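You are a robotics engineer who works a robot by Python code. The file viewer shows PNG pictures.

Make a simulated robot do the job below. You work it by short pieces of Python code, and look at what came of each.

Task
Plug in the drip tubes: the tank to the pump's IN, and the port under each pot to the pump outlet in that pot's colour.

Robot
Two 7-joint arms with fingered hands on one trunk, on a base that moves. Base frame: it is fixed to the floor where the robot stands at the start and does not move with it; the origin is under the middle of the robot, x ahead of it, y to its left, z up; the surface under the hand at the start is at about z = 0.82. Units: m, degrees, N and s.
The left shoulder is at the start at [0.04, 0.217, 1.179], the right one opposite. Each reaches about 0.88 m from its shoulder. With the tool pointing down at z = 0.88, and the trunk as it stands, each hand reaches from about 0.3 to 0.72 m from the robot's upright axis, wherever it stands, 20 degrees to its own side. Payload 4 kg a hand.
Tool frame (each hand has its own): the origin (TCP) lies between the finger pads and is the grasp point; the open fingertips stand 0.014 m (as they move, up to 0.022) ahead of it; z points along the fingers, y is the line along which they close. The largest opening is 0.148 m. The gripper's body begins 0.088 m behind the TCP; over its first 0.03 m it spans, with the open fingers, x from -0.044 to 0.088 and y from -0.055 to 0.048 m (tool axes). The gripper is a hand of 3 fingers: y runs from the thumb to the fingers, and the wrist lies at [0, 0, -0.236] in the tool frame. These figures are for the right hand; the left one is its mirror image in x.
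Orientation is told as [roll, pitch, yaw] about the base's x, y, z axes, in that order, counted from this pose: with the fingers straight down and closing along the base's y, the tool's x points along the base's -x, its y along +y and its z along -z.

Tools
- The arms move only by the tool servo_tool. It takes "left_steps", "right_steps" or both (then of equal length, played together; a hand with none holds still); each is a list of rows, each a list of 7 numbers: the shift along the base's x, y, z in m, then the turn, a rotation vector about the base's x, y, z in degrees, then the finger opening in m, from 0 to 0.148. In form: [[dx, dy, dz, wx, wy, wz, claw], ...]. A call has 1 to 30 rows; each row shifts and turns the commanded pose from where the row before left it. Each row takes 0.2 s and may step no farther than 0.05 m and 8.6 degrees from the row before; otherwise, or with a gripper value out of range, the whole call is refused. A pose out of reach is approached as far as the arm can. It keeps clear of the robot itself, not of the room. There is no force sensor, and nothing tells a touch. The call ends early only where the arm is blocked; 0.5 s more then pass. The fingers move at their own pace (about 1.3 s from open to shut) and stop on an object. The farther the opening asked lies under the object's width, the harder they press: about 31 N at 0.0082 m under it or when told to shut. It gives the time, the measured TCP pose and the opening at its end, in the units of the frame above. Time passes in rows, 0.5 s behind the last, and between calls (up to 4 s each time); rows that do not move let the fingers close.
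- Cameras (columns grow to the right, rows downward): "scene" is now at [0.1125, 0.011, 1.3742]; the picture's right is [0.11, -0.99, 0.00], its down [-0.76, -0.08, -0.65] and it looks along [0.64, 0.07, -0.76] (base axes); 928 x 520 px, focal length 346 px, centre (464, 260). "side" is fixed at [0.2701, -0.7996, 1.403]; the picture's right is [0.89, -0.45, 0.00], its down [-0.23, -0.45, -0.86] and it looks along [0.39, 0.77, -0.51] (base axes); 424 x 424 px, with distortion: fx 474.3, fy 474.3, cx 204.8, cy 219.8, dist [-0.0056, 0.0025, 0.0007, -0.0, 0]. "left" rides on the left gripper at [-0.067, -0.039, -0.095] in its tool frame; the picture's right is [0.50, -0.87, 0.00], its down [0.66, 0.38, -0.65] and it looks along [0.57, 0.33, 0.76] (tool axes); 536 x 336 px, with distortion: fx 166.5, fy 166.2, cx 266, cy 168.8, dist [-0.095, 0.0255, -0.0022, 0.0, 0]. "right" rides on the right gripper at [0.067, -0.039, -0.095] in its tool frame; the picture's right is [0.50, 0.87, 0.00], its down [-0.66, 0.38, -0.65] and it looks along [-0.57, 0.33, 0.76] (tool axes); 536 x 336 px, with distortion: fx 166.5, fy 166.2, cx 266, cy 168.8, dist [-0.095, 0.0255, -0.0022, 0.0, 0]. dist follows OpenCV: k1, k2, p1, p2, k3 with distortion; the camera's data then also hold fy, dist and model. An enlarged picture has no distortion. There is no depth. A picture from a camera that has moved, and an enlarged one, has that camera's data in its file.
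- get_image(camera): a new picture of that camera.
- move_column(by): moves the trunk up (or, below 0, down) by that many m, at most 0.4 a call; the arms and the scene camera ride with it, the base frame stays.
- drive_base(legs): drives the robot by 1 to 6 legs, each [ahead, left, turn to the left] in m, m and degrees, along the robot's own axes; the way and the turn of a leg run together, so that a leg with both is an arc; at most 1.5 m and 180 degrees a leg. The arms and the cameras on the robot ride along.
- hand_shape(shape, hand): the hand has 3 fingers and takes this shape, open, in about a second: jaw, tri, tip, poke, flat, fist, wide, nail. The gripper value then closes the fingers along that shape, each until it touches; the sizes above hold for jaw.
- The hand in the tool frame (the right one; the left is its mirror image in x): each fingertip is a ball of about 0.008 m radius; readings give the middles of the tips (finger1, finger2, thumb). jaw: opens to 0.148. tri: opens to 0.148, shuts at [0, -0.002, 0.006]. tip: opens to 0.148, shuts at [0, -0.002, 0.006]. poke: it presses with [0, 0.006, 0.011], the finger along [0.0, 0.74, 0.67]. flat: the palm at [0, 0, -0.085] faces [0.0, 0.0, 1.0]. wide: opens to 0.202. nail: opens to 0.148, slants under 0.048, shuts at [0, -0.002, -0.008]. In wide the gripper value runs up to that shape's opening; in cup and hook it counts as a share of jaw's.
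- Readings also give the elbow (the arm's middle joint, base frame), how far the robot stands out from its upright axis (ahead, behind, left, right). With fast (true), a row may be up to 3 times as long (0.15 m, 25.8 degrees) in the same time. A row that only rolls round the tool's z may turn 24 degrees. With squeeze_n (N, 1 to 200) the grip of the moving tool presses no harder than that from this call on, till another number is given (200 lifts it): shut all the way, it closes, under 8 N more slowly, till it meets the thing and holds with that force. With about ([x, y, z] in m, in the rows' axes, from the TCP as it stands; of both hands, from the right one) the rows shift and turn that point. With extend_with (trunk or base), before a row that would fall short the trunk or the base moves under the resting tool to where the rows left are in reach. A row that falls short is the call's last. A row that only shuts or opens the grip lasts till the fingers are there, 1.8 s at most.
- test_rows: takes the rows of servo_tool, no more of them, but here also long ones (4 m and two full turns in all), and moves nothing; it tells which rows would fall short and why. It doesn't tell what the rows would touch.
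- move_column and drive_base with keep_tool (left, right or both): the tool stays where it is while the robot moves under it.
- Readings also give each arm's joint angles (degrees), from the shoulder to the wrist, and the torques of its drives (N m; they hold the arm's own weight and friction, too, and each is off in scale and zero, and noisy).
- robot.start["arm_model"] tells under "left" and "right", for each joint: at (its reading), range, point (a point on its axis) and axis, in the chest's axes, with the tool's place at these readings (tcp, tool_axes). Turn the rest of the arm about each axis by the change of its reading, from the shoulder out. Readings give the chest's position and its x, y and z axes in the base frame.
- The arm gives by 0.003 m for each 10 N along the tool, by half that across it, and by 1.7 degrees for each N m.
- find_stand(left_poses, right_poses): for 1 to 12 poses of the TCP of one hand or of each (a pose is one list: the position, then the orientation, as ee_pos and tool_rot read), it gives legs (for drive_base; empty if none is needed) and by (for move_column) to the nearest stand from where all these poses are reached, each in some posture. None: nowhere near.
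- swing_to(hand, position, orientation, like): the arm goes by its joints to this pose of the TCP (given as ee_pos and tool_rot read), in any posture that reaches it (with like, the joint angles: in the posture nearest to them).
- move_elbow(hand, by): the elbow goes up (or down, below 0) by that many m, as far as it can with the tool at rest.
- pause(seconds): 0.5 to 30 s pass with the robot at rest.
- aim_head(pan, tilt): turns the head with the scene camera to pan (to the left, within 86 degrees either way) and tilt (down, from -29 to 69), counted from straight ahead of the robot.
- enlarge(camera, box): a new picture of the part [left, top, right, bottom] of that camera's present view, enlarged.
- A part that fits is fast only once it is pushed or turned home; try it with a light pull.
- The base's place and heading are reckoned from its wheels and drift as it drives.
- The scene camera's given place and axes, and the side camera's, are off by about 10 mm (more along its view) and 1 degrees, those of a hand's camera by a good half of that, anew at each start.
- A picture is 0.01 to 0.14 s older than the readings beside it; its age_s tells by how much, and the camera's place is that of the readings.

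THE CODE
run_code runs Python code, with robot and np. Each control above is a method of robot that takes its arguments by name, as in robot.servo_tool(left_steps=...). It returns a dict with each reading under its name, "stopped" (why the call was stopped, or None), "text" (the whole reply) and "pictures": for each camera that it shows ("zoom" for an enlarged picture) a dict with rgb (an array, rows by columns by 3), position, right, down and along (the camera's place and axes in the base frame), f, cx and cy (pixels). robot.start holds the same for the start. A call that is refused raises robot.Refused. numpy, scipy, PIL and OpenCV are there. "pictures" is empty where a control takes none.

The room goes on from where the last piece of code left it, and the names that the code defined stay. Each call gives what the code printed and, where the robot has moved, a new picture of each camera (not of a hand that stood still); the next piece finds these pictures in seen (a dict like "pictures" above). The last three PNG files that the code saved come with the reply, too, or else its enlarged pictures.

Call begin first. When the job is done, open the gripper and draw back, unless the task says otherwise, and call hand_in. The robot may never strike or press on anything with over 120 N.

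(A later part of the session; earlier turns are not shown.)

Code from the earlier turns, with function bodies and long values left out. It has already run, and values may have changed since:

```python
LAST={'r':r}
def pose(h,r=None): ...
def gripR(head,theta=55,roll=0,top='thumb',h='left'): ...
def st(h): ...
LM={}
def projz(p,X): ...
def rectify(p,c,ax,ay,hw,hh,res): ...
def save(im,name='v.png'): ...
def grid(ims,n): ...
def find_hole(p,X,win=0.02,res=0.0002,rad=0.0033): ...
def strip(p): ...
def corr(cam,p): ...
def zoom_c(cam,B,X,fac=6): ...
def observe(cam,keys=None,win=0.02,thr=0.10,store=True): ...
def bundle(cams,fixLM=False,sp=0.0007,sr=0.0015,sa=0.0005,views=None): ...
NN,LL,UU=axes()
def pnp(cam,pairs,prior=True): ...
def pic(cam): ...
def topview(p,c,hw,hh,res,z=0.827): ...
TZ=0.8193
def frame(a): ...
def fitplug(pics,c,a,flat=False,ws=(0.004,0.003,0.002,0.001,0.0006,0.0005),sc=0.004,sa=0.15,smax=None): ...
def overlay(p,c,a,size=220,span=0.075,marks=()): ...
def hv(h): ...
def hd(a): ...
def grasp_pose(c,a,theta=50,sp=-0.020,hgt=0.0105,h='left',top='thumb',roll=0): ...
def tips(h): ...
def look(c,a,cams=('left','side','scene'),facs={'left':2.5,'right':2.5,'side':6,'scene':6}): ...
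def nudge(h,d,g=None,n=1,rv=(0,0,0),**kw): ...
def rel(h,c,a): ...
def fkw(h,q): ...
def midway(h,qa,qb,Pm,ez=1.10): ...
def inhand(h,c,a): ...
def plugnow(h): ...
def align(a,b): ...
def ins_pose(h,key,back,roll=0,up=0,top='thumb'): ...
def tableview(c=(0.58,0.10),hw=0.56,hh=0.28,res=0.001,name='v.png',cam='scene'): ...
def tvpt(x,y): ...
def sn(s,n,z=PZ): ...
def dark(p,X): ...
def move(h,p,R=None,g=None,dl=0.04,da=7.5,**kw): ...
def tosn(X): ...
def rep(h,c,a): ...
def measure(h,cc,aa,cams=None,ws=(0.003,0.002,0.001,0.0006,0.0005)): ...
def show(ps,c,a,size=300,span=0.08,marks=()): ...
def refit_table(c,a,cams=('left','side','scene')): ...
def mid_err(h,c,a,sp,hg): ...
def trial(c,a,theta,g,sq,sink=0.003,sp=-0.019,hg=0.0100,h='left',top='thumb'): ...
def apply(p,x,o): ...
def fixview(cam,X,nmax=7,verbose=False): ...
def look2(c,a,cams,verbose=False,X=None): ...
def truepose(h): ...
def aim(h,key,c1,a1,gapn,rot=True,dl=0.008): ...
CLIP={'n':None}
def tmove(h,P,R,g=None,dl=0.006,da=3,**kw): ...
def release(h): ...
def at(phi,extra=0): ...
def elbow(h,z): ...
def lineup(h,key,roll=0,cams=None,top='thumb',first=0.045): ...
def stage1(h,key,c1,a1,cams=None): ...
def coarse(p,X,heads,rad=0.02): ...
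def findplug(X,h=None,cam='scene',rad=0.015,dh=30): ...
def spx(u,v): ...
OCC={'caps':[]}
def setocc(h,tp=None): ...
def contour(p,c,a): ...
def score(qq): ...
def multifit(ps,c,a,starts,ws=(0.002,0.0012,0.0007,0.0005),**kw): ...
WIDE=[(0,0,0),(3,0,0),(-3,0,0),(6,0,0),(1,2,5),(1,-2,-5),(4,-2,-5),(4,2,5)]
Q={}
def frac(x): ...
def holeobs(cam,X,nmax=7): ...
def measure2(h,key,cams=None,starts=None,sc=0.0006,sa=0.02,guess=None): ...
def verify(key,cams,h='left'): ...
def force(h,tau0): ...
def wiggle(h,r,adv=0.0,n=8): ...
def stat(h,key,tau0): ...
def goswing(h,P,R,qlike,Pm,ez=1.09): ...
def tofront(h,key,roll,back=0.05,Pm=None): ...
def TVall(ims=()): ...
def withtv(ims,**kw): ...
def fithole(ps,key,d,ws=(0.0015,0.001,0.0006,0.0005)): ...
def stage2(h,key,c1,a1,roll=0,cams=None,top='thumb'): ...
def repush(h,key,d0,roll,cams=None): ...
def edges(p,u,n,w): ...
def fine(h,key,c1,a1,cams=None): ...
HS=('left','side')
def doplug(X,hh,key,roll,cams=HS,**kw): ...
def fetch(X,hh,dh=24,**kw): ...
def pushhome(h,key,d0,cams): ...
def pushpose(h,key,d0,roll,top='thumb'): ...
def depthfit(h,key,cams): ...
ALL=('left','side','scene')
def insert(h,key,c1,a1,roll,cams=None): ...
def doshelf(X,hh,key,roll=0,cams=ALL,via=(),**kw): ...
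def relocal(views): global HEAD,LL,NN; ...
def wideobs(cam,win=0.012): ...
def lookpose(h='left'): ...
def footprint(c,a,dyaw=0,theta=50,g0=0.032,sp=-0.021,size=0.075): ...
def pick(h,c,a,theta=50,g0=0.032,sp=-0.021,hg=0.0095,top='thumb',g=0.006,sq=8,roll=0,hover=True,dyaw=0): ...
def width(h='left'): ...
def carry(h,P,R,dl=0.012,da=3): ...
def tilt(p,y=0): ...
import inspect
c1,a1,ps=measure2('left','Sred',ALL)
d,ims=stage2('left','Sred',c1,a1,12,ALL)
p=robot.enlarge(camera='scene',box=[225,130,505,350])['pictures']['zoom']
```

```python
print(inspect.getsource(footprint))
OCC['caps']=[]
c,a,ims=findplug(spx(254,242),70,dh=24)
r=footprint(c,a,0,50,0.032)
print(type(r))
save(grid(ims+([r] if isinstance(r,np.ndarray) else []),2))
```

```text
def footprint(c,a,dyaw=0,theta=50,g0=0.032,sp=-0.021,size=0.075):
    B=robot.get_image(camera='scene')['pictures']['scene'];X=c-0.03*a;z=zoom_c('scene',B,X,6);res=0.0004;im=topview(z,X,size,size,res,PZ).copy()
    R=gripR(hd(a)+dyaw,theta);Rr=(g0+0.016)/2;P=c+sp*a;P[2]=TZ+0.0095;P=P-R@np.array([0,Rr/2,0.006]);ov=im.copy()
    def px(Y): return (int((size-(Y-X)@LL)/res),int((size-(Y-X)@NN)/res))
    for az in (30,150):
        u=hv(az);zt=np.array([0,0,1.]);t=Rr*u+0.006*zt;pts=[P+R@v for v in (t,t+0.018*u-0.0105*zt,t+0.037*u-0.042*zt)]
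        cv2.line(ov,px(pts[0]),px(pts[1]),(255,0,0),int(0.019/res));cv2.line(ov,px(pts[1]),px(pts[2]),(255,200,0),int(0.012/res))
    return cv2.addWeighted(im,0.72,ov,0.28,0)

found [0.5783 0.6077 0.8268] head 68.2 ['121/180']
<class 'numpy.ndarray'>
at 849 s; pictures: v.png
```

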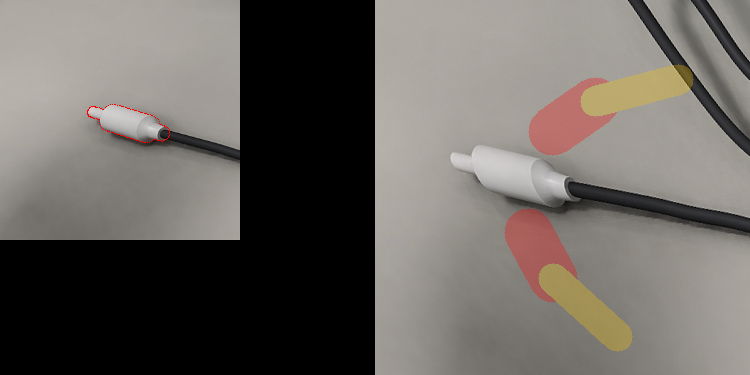

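```python
ims=fetch(c,68)
save(grid(ims,3))
print(tosn(pose('left')[0]))
```

```text
found [0.5783 0.6076 0.8268] head 68.2 ['121/178']
left [0.6806, 0.4651, 0.9603] [-50.4, 0.3, 158.2] gap 0.0312 q [91.9, 49.3, -102.6, 90.3, 92.5, -128.6, -17.1] elb [0.4084, 0.4825, 1.1654] chest [0.0457, 0.0547, 1.1642]
down [[-20.9, 19.8, 1.7], [-21.2, -21.3, 1.5], [2.8, -1.2, 29.8]] [ 0.   0.6 -1.5]
shut [[-17.2, 13.1, 3.4], [-17.6, -12.8, 3.7], [-9.8, -0.5, 15.8]] 0.0145 [-1.5 -0.2  0.9]
held ['67/120', '4/24'] [ 0.6 -3.  22.7] [[-20.3, 10.8, 3.7], [-18.6, -13.9, 2.3], [-13.0, -1.5, 16.6]] 0.0141 width 24.7
[0.5554 0.6015 0.8862]
at 865 s; pictures: scene, left, side, v.png
```

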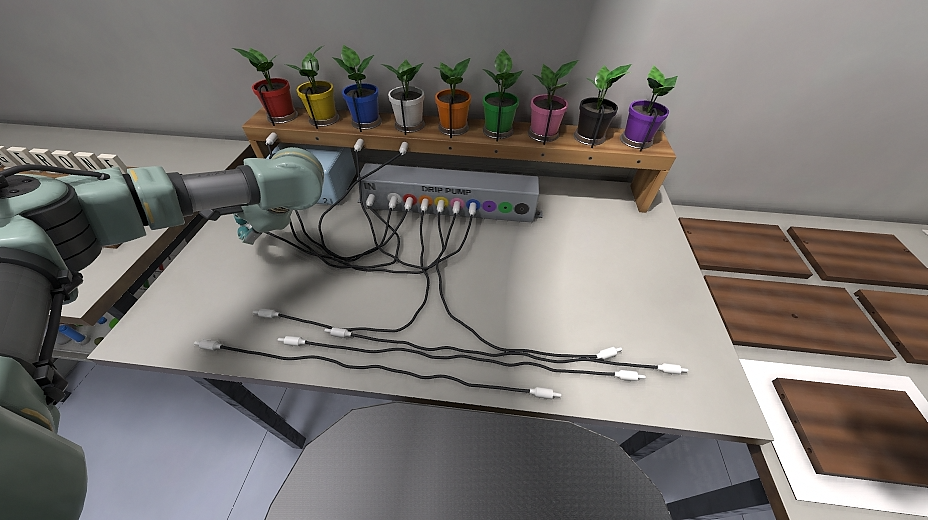

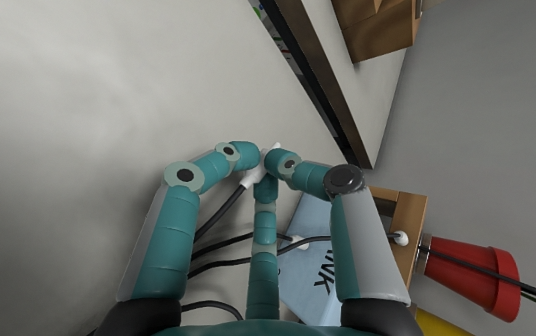

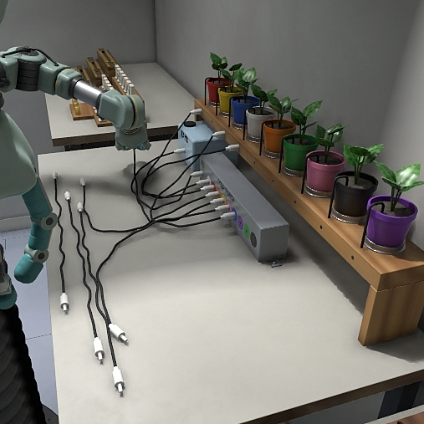

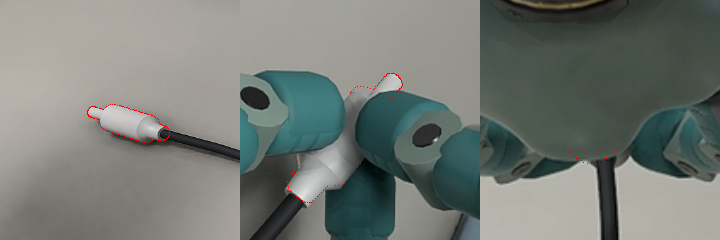

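```python
carry('left',sn(0.51,0.53,0.89),gripR(50,50))
carry('left',sn(0.46,0.56,0.97),gripR(15,50))
st('left')
p=robot.enlarge(camera='scene',box=[225,130,505,350])['pictures']['zoom']
save(p['rgb'],'a.png')
p=robot.enlarge(camera='side',box=[90,100,250,260])['pictures']['zoom']
save(p['rgb'],'b.png')
```

```text
widths [np.float64(24.7), np.float64(25.0)]
widths [np.float64(24.0), np.float64(24.0)]
left [0.6221, 0.3737, 0.9698] [-49.8, -0.2, 104.9] gap 0.0139 q [90.2, 69.7, -97.2, 129.3, 65.0, -97.4, -60.8] elb [0.3152, 0.5687, 1.1519] chest [0.0457, 0.0552, 1.1537]
at 871 s; pictures: scene, left, side, a.png, b.png
```

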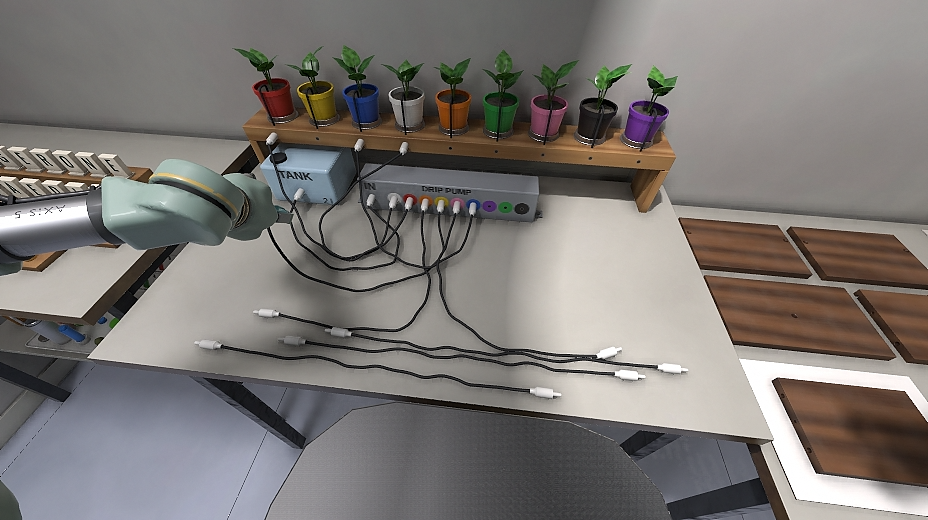

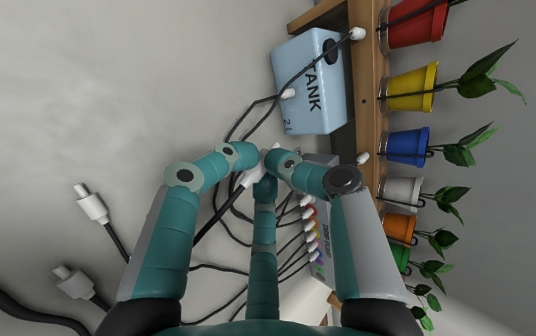

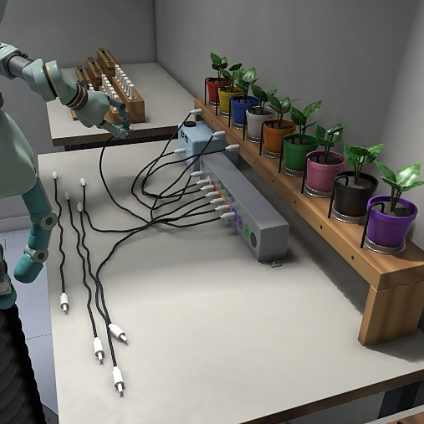

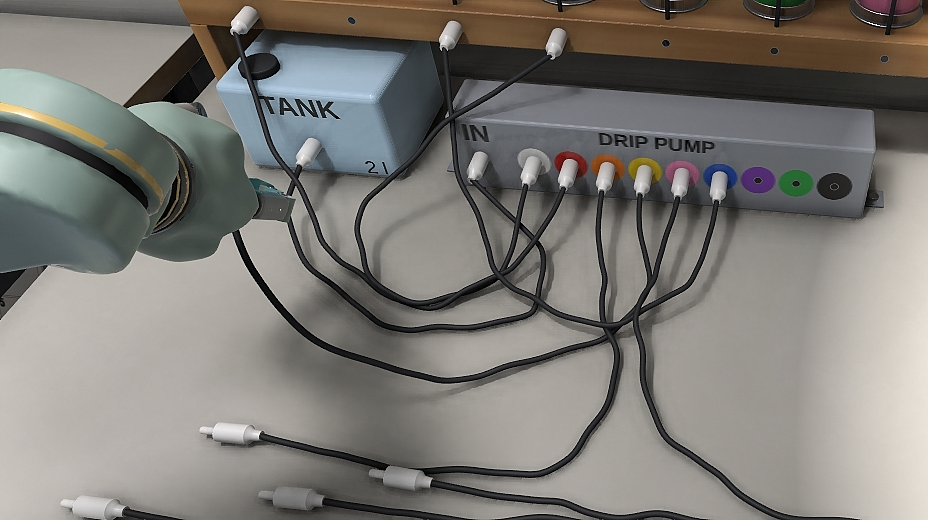

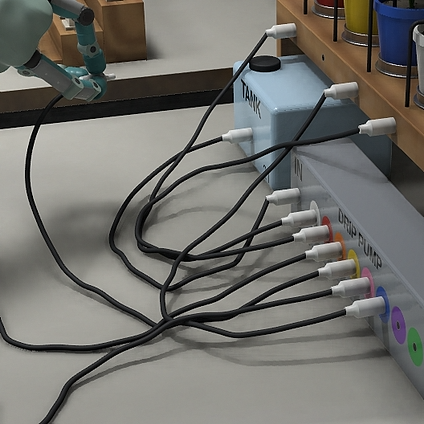

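```python
p=robot.enlarge(camera='scene',box=[390,195,490,295])['pictures']['zoom']
save(p['rgb'],'a.png')
Pi,Ri=ins_pose('left','Syellow',0.05,roll=0,up=0.003)
carry('left',Pi-0.04*NN+0.02*UU,Ri)
st('left')
p=robot.enlarge(camera='side',box=[90,100,250,260])['pictures']['zoom']
save(p['rgb'],'b.png')
```

```text
widths [np.float64(24.0), np.float64(24.0), np.float64(25.1)]
left [0.7704, 0.3665, 0.9886] [-52.0, 0.0, 81.7] gap 0.0145 q [89.8, 62.9, -93.0, 93.8, 68.3, -51.9, -119.7] elb [0.3482, 0.5481, 1.1517] chest [0.0471, 0.0557, 1.1527]
at 876 s; pictures: scene, left, side, a.png, b.png
```

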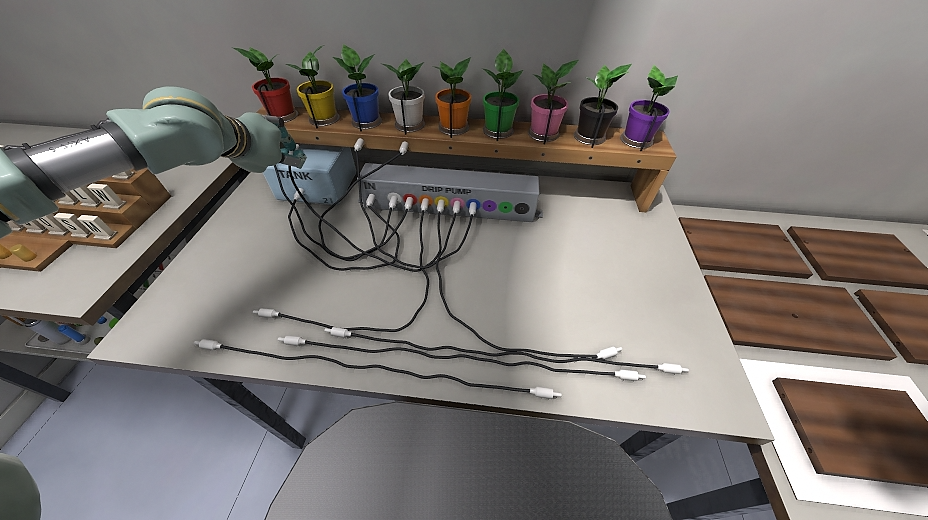

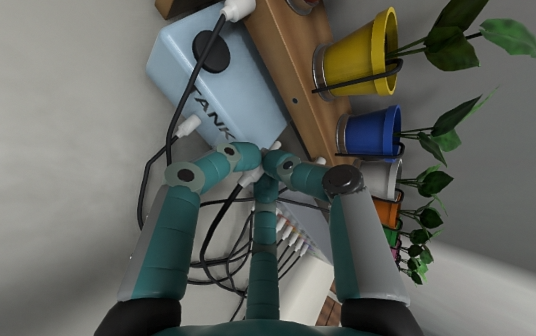

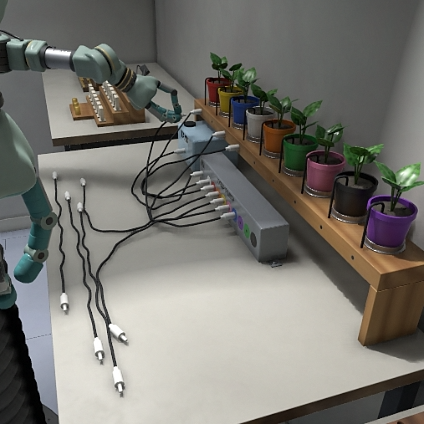

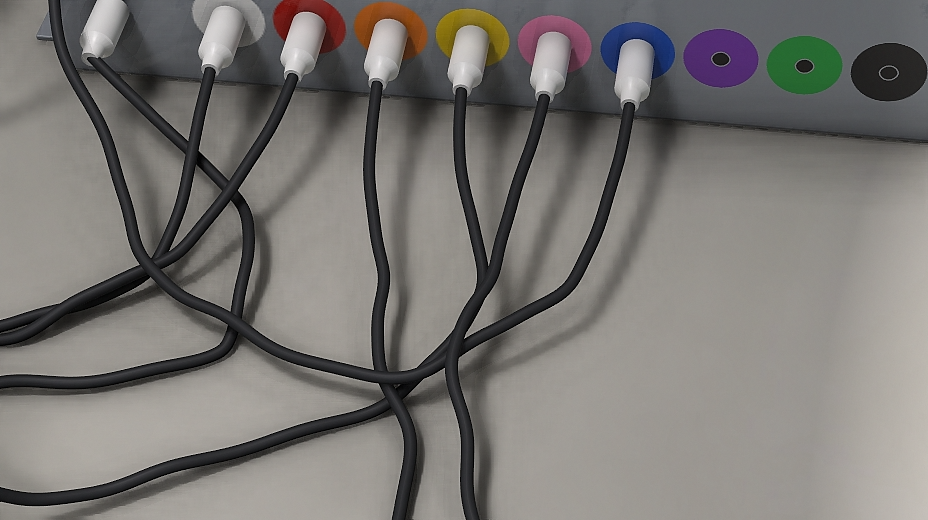

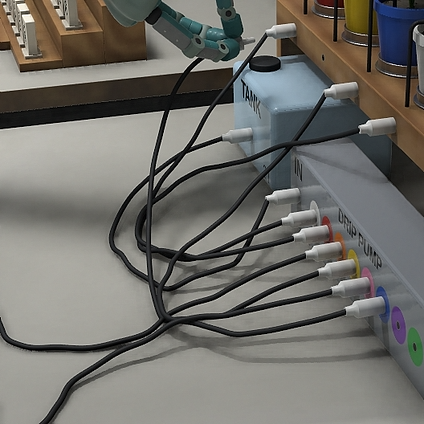

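```python
Pi,Ri=ins_pose('left','Syellow',0.05,roll=0,up=0.003)
carry('left',Pi,Ri,dl=0.008)
CLIP['n']=None
c1,a1,ps=measure2('left','Syellow',starts=WIDE);print(rel('left',c1,a1))
save(grid(show(ps,c1,a1,300,0.07),3))
```

```text
widths [np.float64(22.8)]
tip n,l,u [-34.6  -1.9   7.3] yaw,pitch [-6.5  6.8] ['65/113', '21/109', '1/61'] slip 3.6mm 9.5deg gap 0.0142 fix [0.5 2.  1.1] 1 own 0.01
[[-22.5, 8.8, 4.8], [-19.1, -13.8, 5.0], [-14.5, -1.2, 15.5]]
at 880 s; pictures: scene, left, side, v.png
```

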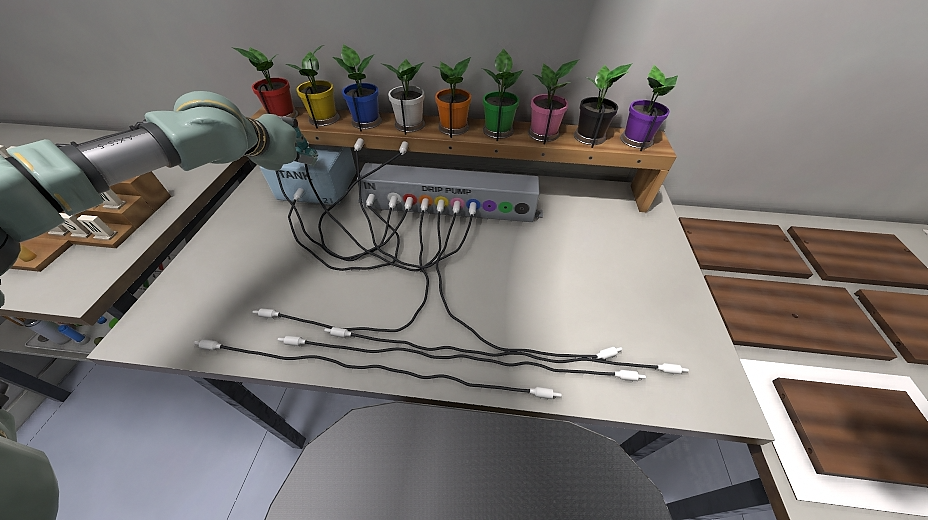

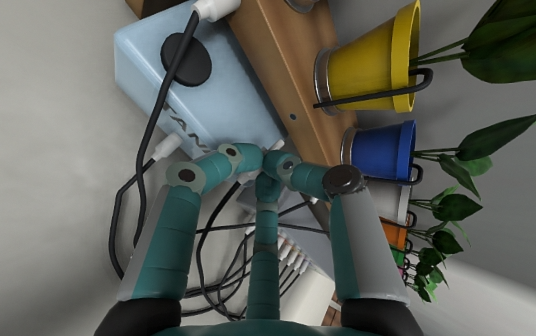

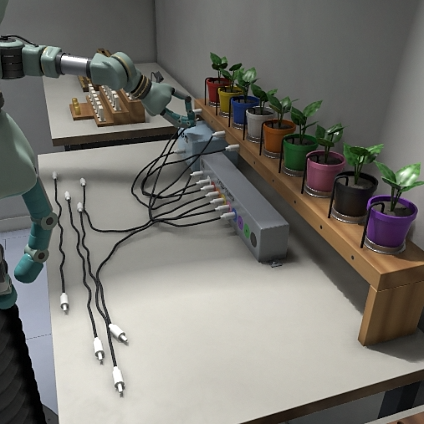

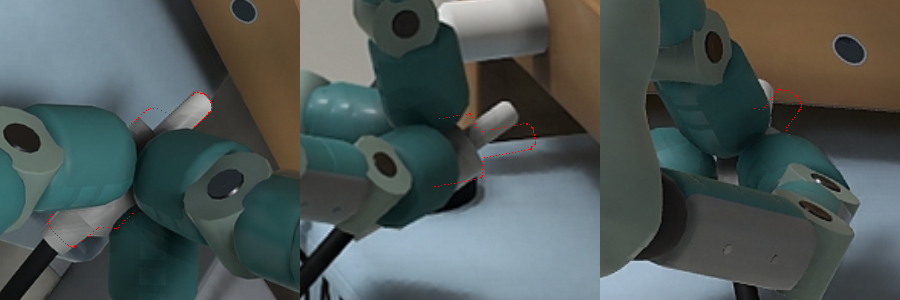

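```python
def carry2(h,P,R,dl=0.02,da=5):
    move(h,P,R,dl=dl,da=da);print('w',round(width(h),1),tosn(pose(h)[0]))
carry2('left',sn(0.45,0.60,0.93),gripR(5,45))
carry2('left',sn(0.49,0.53,0.875),gripR(55,45))
print(LAST['r']['left_fingertips'],LAST['r']['left_finger_gap'])
B=robot.get_image(camera='left')['pictures']['left']
save(B['rgb'][100:240,190:340].repeat(3,0).repeat(3,1))
```

```text
w 21.7 [0.4504 0.5998 0.931 ]
w 21.7 [0.4898 0.5289 0.8741]
[[-0.0109, 0.0014, 0.0046], [0.0108, 0.0048, 0.0041], [-0.0003, -0.0085, 0.0015]] 0.0139
at 885 s; pictures: scene, left, side, v.png
```

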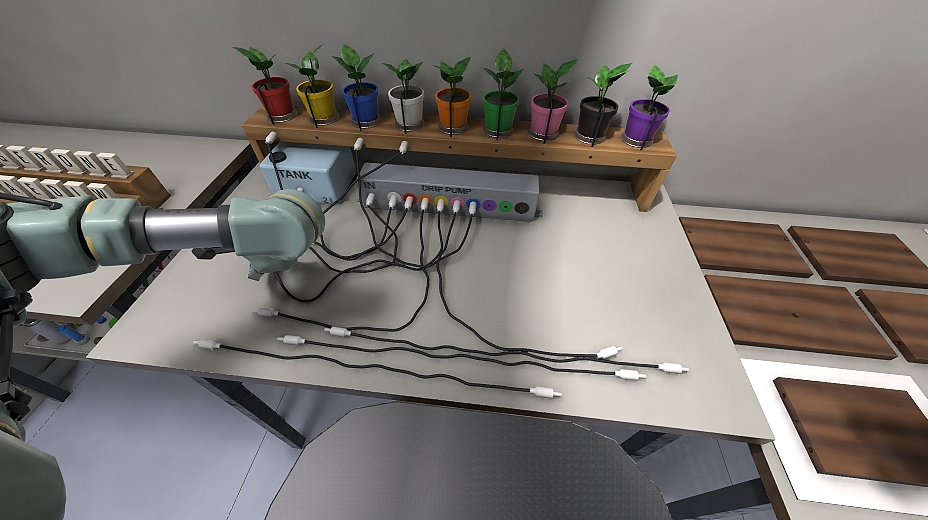

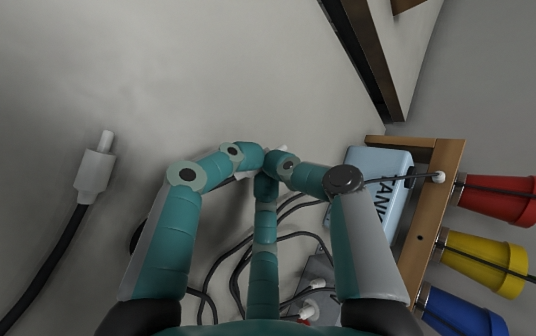

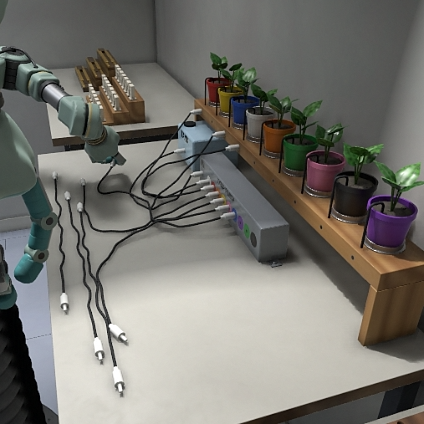

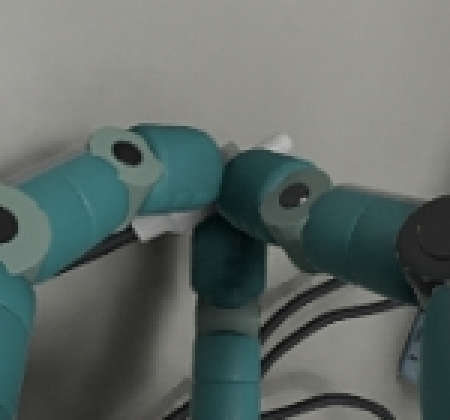

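```python
carry2('left',sn(0.535,0.525,TZ+0.042),gripR(62,20),dl=0.012,da=5)
nudge('left',[0,0,-0.014],n=3)
nudge('left',[0,0,0],g=0.03)
nudge('left',[0,0,0.06],n=3)
lookpose()
p=robot.enlarge(camera='scene',box=[175,150,495,380])['pictures']['zoom']
save(p['rgb'],'a.png')
TVall([])
```

```text
w 21.7 [0.5349 0.5252 0.8613]
at 894 s; pictures: scene, left, side, a.png, v.png
```

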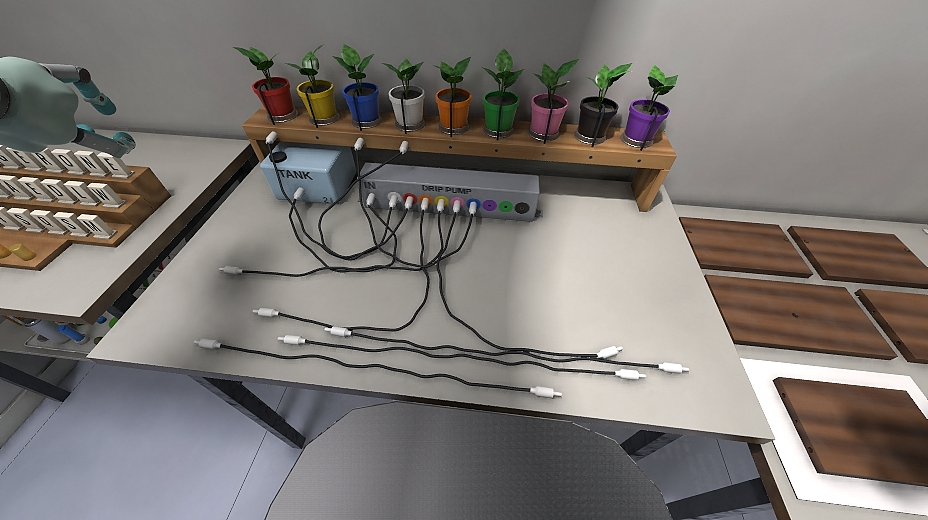

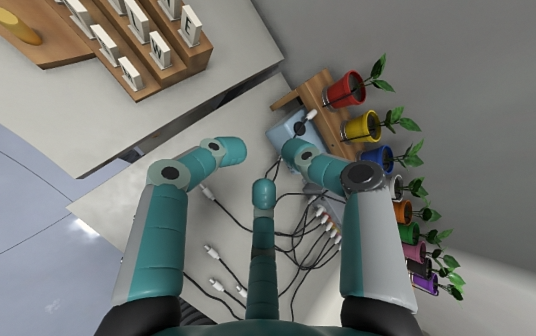

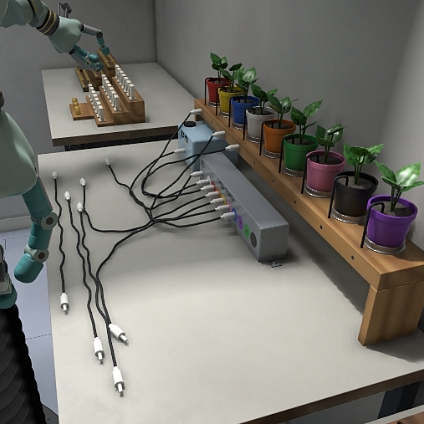

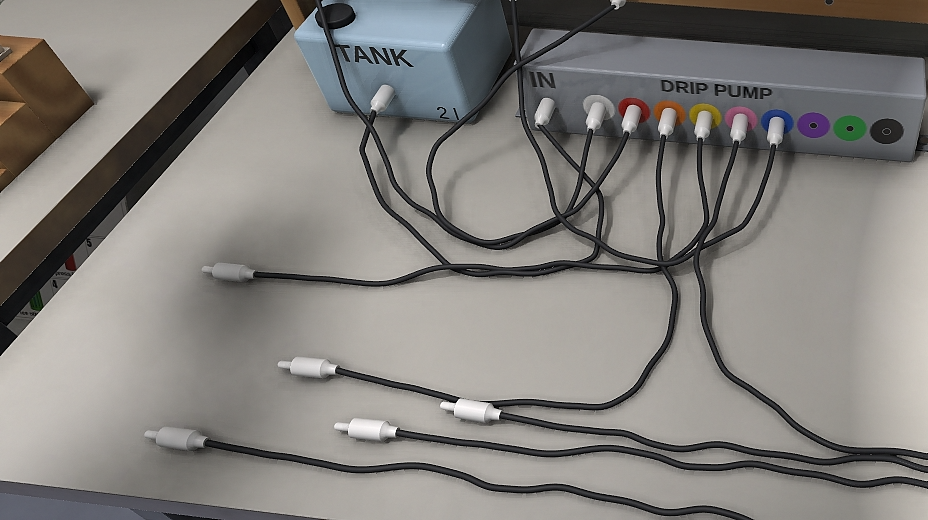

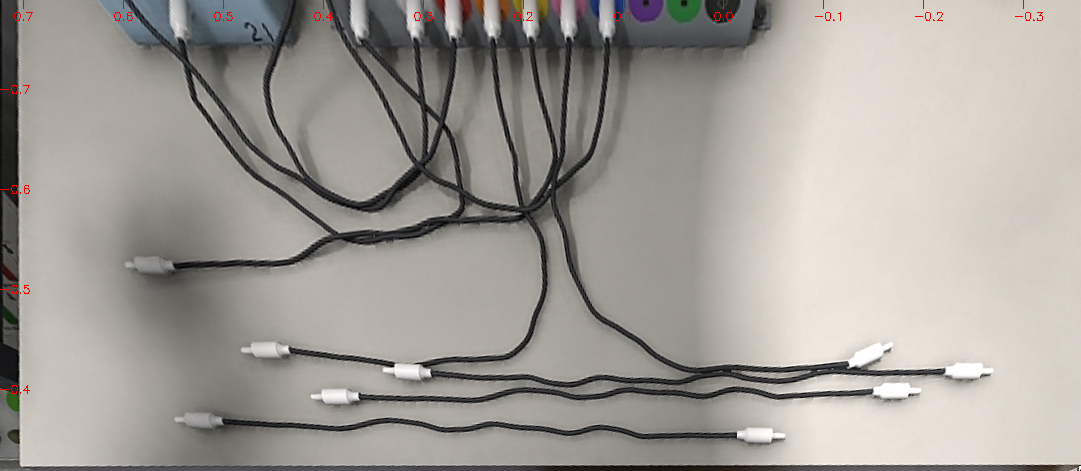

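```python
OCC['caps']=[]
c,a,ims=findplug(spx(266,313),80,dh=24)
save(grid(ims+[footprint(c,a,0,50,0.032),footprint(c,a,0,45,0.027),footprint(c,a,8,50,0.028)],4))
```

```text
found [0.467  0.4392 0.8268] head 82.0 ['131/182']
at 894 s; pictures: v.png
```

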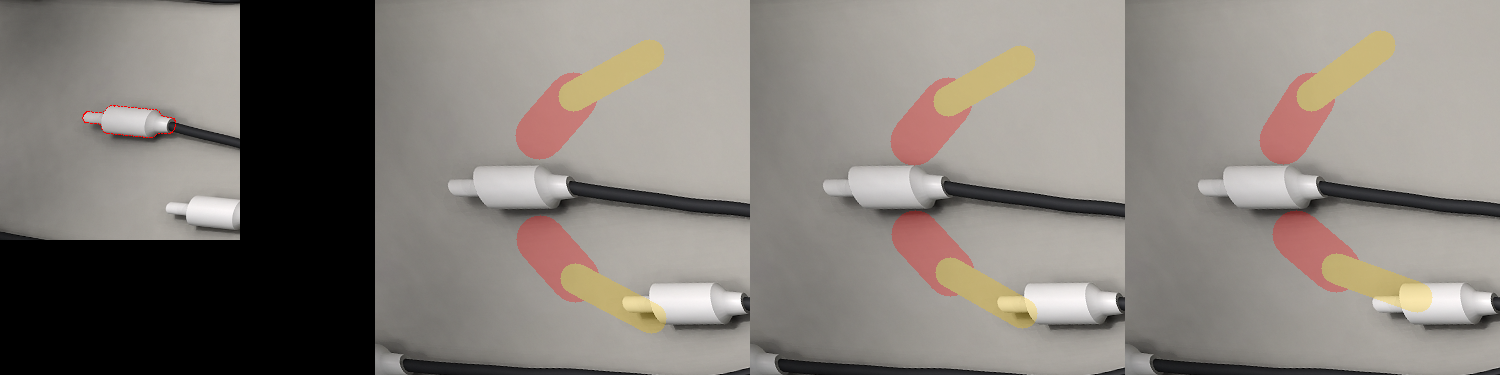

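```python
ims=fetch(c,82,theta=46,g0=0.030)
carry('left',sn(0.40,0.47,0.93),gripR(60,47))
carry('left',sn(0.26,0.56,0.98),gripR(10,47))
Pi,Ri=ins_pose('left','Sorange',0.05,roll=0,up=0.003)
carry('left',Pi-0.03*NN+0.02*UU,Ri,dl=0.02)
move('left',Pi,Ri,dl=0.012);st('left');CLIP['n']=None
c1,a1,ps=measure2('left','Sorange',HS,starts=WIDE);print(rel('left',c1,a1))
save(grid(ims+show(ps,c1,a1,240,0.07),5))
```

```text
found [0.467  0.4392 0.8268] head 81.9 ['128/182']
left [0.4997, 0.3768, 0.9619] [-49.9, 0.0, 172.0] gap 0.0313 q [108.0, 42.7, -121.4, 123.4, 146.9, -156.2, 53.9] elb [0.4214, 0.454, 1.2215] chest [0.0466, 0.056, 1.1489]
down [[-22.1, 19.9, 0.5], [-21.2, -18.8, 0.7], [3.3, 1.0, 25.3]] [-1.1  1.5 -2.1]
shut [[-15.8, 12.3, 1.2], [-14.4, -12.6, 1.4], [-7.1, 0.3, 14.3]] 0.0124 [-0.7  0.4  0.7]
held ['51/126', '4/34'] [ 1.2 -7.  19.7] [[-18.5, 12.4, 2.6], [-17.9, -13.4, 2.4], [-8.4, 1.1, 13.7]] 0.0119 width 25.8
widths [np.float64(25.8), np.float64(25.8)]
widths [np.float64(25.8), np.float64(25.8), np.float64(25.4)]
widths [np.float64(25.4), np.float64(24.1), np.float64(26.0), np.float64(26.1)]
left [0.7654, 0.061, 0.9683] [-48.2, 0.1, 81.3] gap 0.0123 q [81.6, 24.5, -80.5, 88.0, 64.1, -87.4, -88.0] elb [0.4673, 0.339, 1.1041] chest [0.0458, 0.0542, 1.1477]
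tip n,l,u [-32.7  -3.6   2.3] yaw,pitch [-2.5  0.3] ['88/119', '91/116'] slip 4.2mm 2.3deg gap 0.0123 fix [-0.8 -0.1  0.7] 1 own 0.03
[[-21.0, 13.0, 4.8], [-20.2, -13.1, 4.2], [-14.8, 1.2, 16.2]]
at 926 s; pictures: scene, left, side, v.png
```

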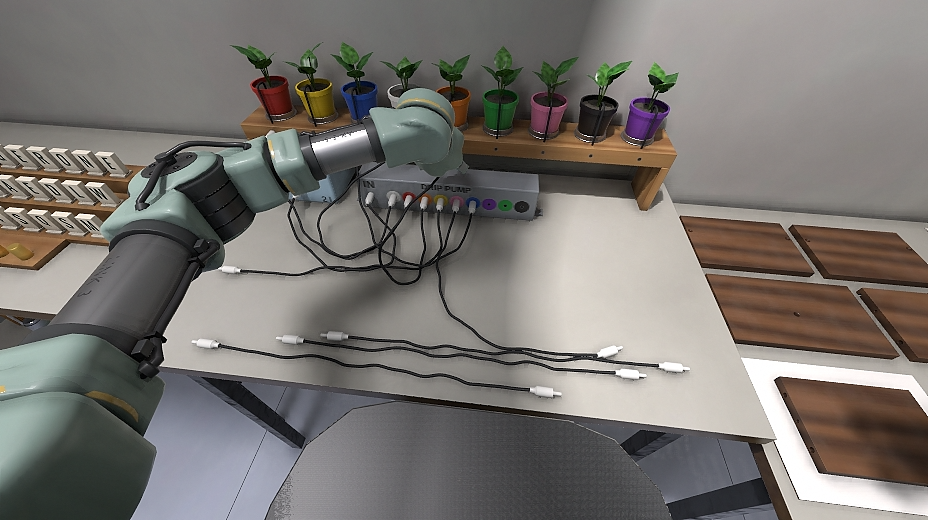

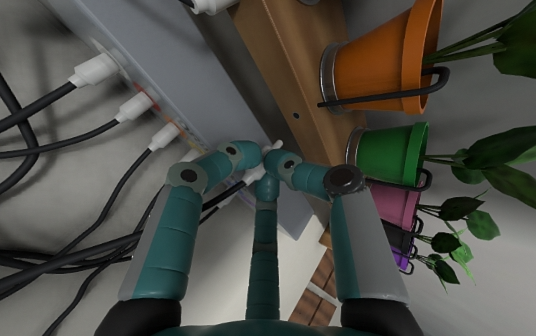

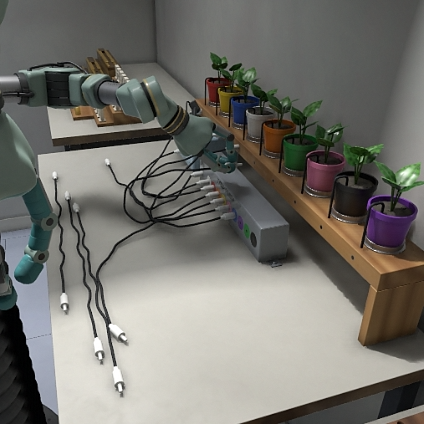

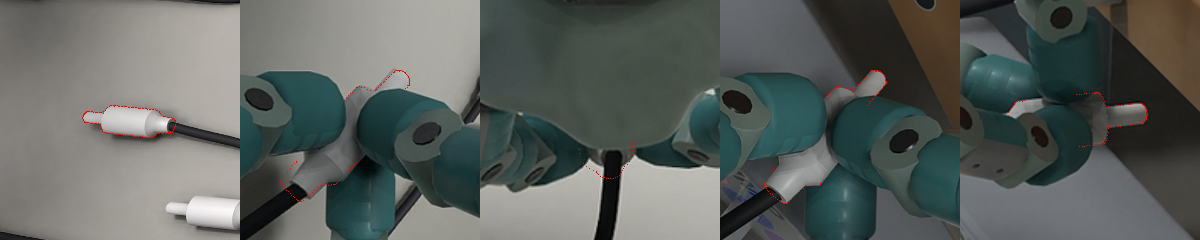

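```python
d,im3=insert('left','Sorange',c1,a1,0,HS)
lookpose();TVall(im3)
```

```text
tip n,l,u [-4.  -0.4  0.5] yaw,pitch [-0.1  0.1] ['96/119', '52/111'] slip 1.3mm 0.3deg gap 0.0124 fix [-1.7 -0.4  1.3] 2 own 0.31
tip n,l,u [-4.  -0.5  0.5] yaw,pitch [-0.3  0.2] ['99/123', '56/109'] slip 1.0mm 0.2deg gap 0.0124 fix [-1.3 -0.9  0.5] 2 own 0.21
tip n,l,u [ 9.5 -0.   0.8] yaw,pitch [0.1 1. ] ['45/65', '7/39'] slip 1.3mm 1.0deg gap 0.0128 fix [-0.6 -0.9  0.5] 1  0.03
want depth 9.5
tip n,l,u [ 9.7  1.4 -0.6] yaw,pitch [1.5 0.9] ['68/104', '50/94'] slip 3.3mm 1.8deg gap 0.0253 fix [-0.7  0.3  2.1] 1  0.01
shoulder 0.30 [0.6 1.7] ['37/60'] [[-29.6, 11.8, -0.9], [-31.0, -9.7, -0.9], [-21.0, 0.2, 13.5]] 0.0101 F [ 8.4 -1.8  0.4] [ 7.9 -1.   0.7]
shoulder 0.48 [0.2 1.7] ['26/52'] [[-29.7, 11.4, -1.5], [-31.3, -10.0, -0.5], [-21.8, 0.2, 12.9]] 0.0102 F [ 8.4 -1.8  0.4] [12.1 -1.6 -0.4]
pull [-0.  -1.1  0.4]
VERIFY Sorange shoulder n,l,u mm [ 0.74 -0.03 -0.03] yaw,pitch [0.5 0.4] ['109/131']
at 950 s; pictures: scene, left, side, v.png
```

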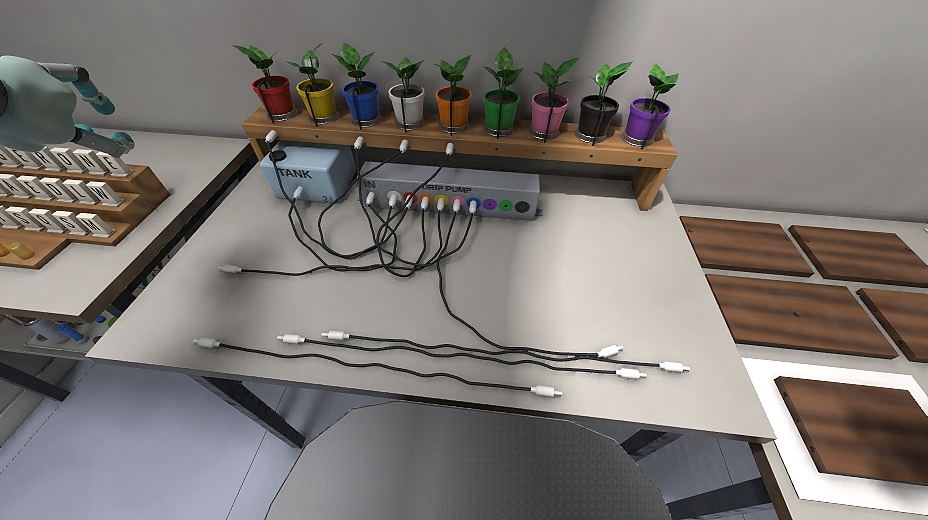

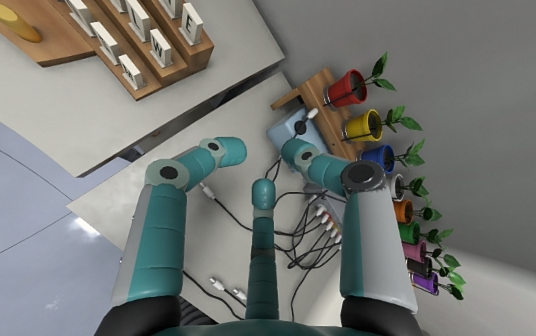

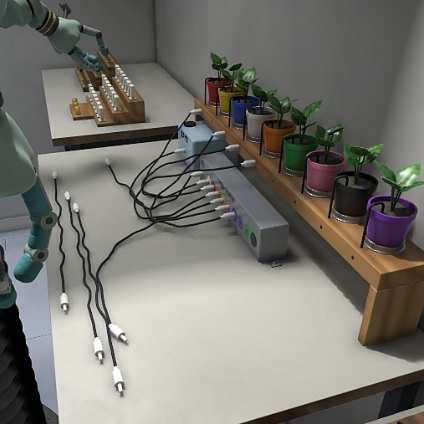

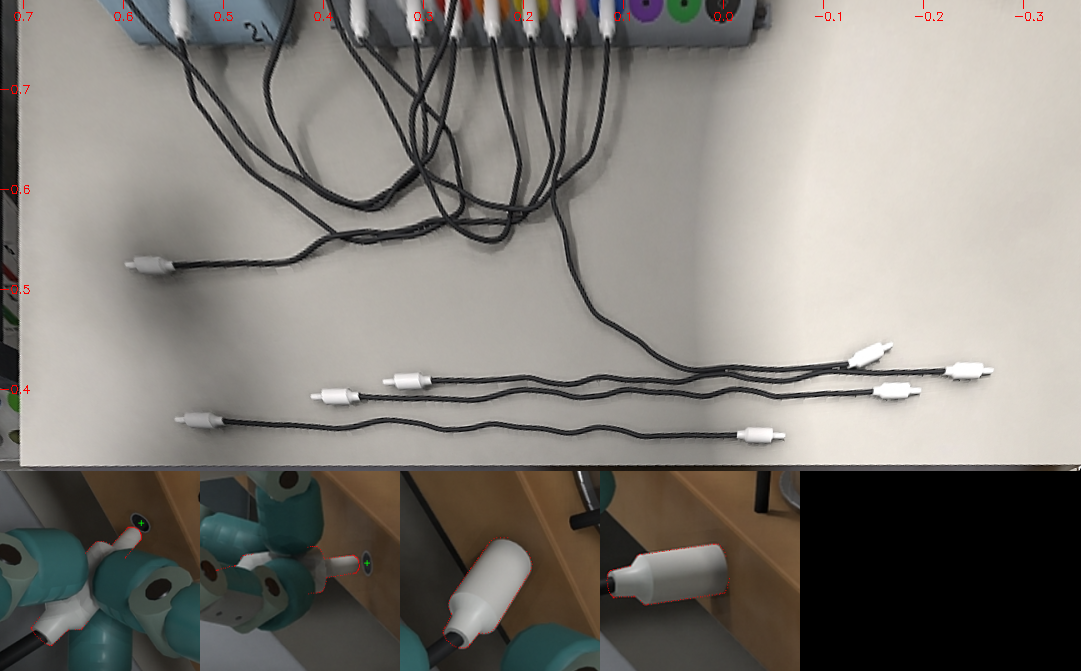

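```python
ims=fetch(spx(231,269),80,theta=47,g0=0.031)
p,R=pose('left');print(tosn(p))
carry('left',sn(0.60,0.535,0.865),gripR(80,47),dl=0.008)
carry('left',sn(0.635,0.55,0.865),gripR(78,47),dl=0.006)
print(LAST['r']['left_fingertips'],LAST['r']['left_finger_gap'])
cc,aa=plugnow('left');setocc('left');ps=look(cc,aa,('left',));c2,a2,qq=multifit(ps,cc,aa,[(0,0,0),(3,-2,0),(-3,0,0)],sc=0.001,sa=0.05)
print(qq,rel('left',c2,a2))
save(grid(ims+show(ps,c2,a2,240,0.07),4))
p=robot.enlarge(camera='scene',box=[225,130,505,350])['pictures']['zoom']
save(p['rgb'],'a.png')
```

```text
found [0.5824 0.5237 0.8268] head 81.3 ['129/180']
left [0.6002, 0.4807, 0.9612] [-50.1, 0.0, 171.3] gap 0.0332 q [98.3, 53.7, -108.7, 101.2, 118.2, -149.4, 13.7] elb [0.3878, 0.5075, 1.1766] chest [0.0461, 0.0565, 1.1499]
down [[-19.7, 19.7, 1.5], [-20.8, -20.6, 2.5], [4.1, -0.0, 26.7]] [ 0.1  0.8 -2.4]
shut [[-17.4, 11.1, 3.1], [-17.0, -14.7, 2.7], [-8.4, -2.4, 14.4]] 0.0137 [-1.2 -0.1  0.2]
held ['78/121', '3/16'] [ 1.9 -5.3 25.6] [[-24.0, 13.6, 4.0], [-22.0, -12.1, 3.8], [-15.3, 0.7, 16.2]] 0.0132 width 25.8
[0.5591 0.5246 0.8839]
widths [np.float64(25.8)]
widths [np.float64(26.3)]
[[-0.0135, 0.0057, 0.0042], [0.0128, 0.0062, 0.0037], [0.0005, -0.0089, 0.0036]] 0.0142
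['66/124'] [[-24.0, 14.8, 4.6], [-24.3, -11.6, 4.6], [-14.9, 0.9, 16.2]]
at 970 s; pictures: scene, left, side, v.png, a.png
```

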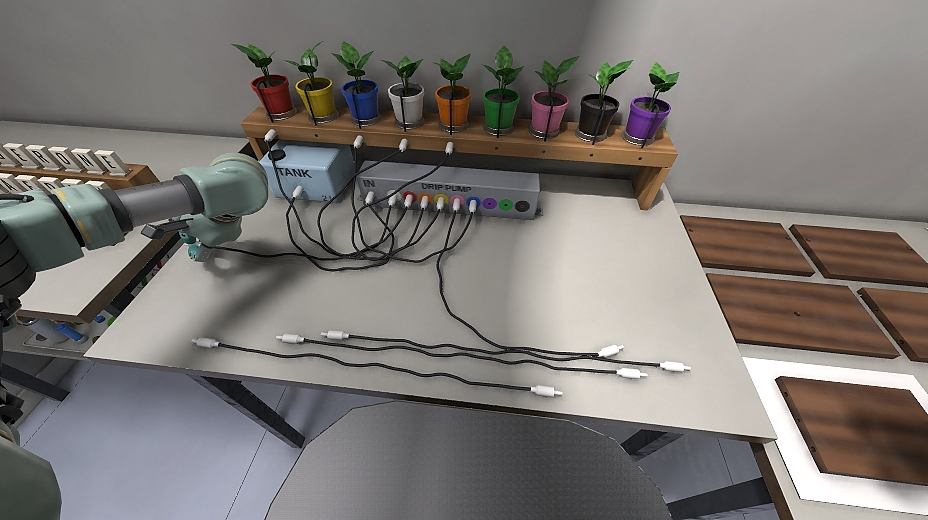

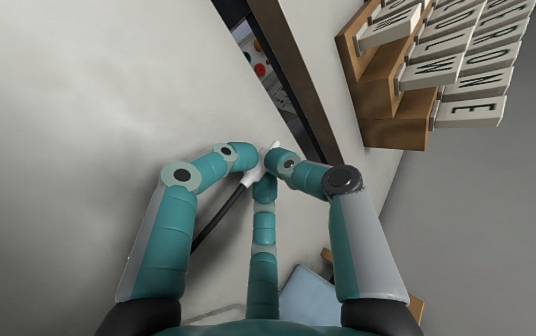

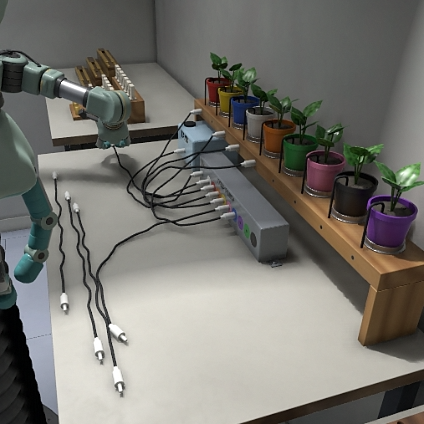

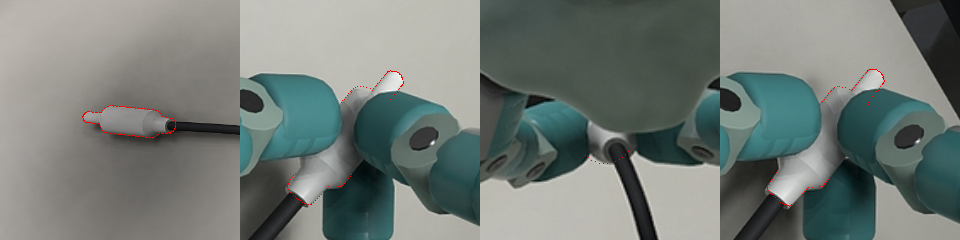

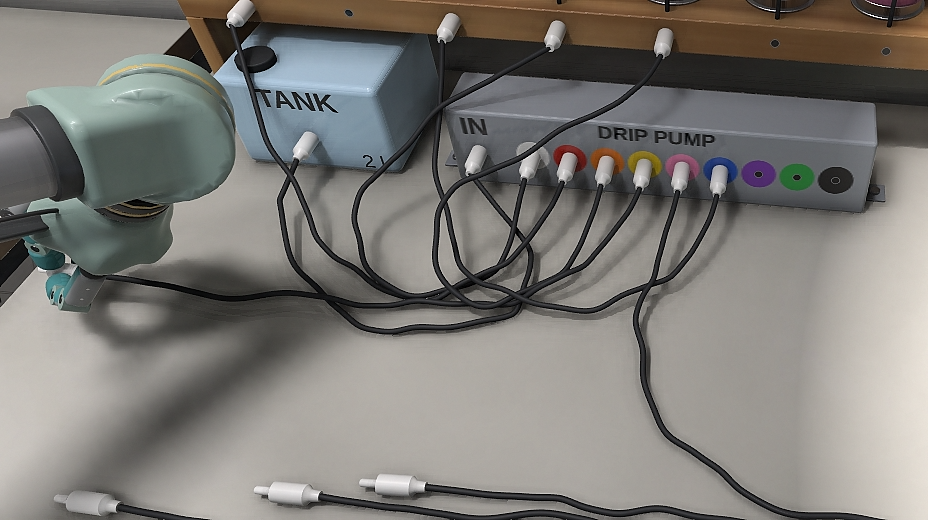

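```python
carry('left',sn(0.55,0.55,0.92),gripR(50,47),dl=0.02,da=5)
carry('left',sn(0.48,0.61,0.98),gripR(10,48),dl=0.02,da=5)
Pi,Ri=ins_pose('left','Syellow',0.05,roll=0,up=0.003)
carry('left',Pi-0.03*NN+0.02*UU,Ri,dl=0.02)
move('left',Pi,Ri,dl=0.012);st('left');CLIP['n']=None
c1,a1,ps=measure2('left','Syellow',ALL,starts=WIDE);print(rel('left',c1,a1),width('left'))
ims=show(ps,c1,a1,240,0.07);save(grid(ims,3))
fr=sorted(frac(x) for x in Q['qq'] if int(x.split('/')[1])>25)
if len(fr)<2 or fr[-2]<0.5 or abs(a1[2])>0.2: raise RuntimeError('first fit doubtful')
d,im3=insert('left','Syellow',c1,a1,0,ALL)
lookpose();TVall(im3)
```

```text
widths [np.float64(25.8), np.float64(25.8)]
widths [np.float64(25.8), np.float64(25.8)]
widths [np.float64(25.1), np.float64(25.7)]
left [0.8081, 0.36, 0.9677] [-49.3, 0.1, 81.5] gap 0.0149 q [85.4, 55.8, -87.2, 81.2, 74.6, -52.8, -129.5] elb [0.3789, 0.5159, 1.1323] chest [0.0465, 0.0554, 1.1482]
tip n,l,u [-35.5  -0.9   2.8] yaw,pitch [-2.3  0.4] ['83/120', '67/107', '46/52'] slip 2.8mm 2.2deg gap 0.0149 fix [0.4 0.8 2.6] 1 own 0.11
[[-23.0, 12.2, 3.2], [-21.6, -12.3, 3.1], [-12.6, -0.3, 14.8]] 24.5
tip n,l,u [-3.2  0.3  0.2] yaw,pitch [0.9 1.5] ['86/122', '47/104', '33/46'] slip 1.6mm 1.6deg gap 0.0149 fix [-0.8  0.4  1.4] 1 own 0.04
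tip n,l,u [ 8.  -0.3 -0.6] yaw,pitch [2.  1.4] ['48/68', '4/41', '0/0'] slip 1.6mm 1.2deg gap 0.0134 fix [-0.1  0.7  1.5] 0  0.00
want depth 9.5
tip n,l,u [ 7.4  0.1 -0.1] yaw,pitch [1.5 5. ] ['77/99', '52/84', '20/20'] slip 2.1mm 5.3deg gap 0.0264 fix [-0.8  0.8  0.6] 0  0.00
shoulder -0.14 [0.9 3.9] ['41/65', '29/34'] [[-31.7, 9.5, 5.6], [-32.5, -10.2, 4.6], [-26.0, 0.0, 14.8]] 0.0062 F [26.4  0.3 -3. ] [16.5 -0.9 -4. ]
pull [-3.5 -0.7 -0.7]
VERIFY Syellow shoulder n,l,u mm [ 0.12 -0.1  -0.41] yaw,pitch [1.1 1.6] ['108/137', '90/96']
at 1000 s; pictures: scene, left, side, v.png
```

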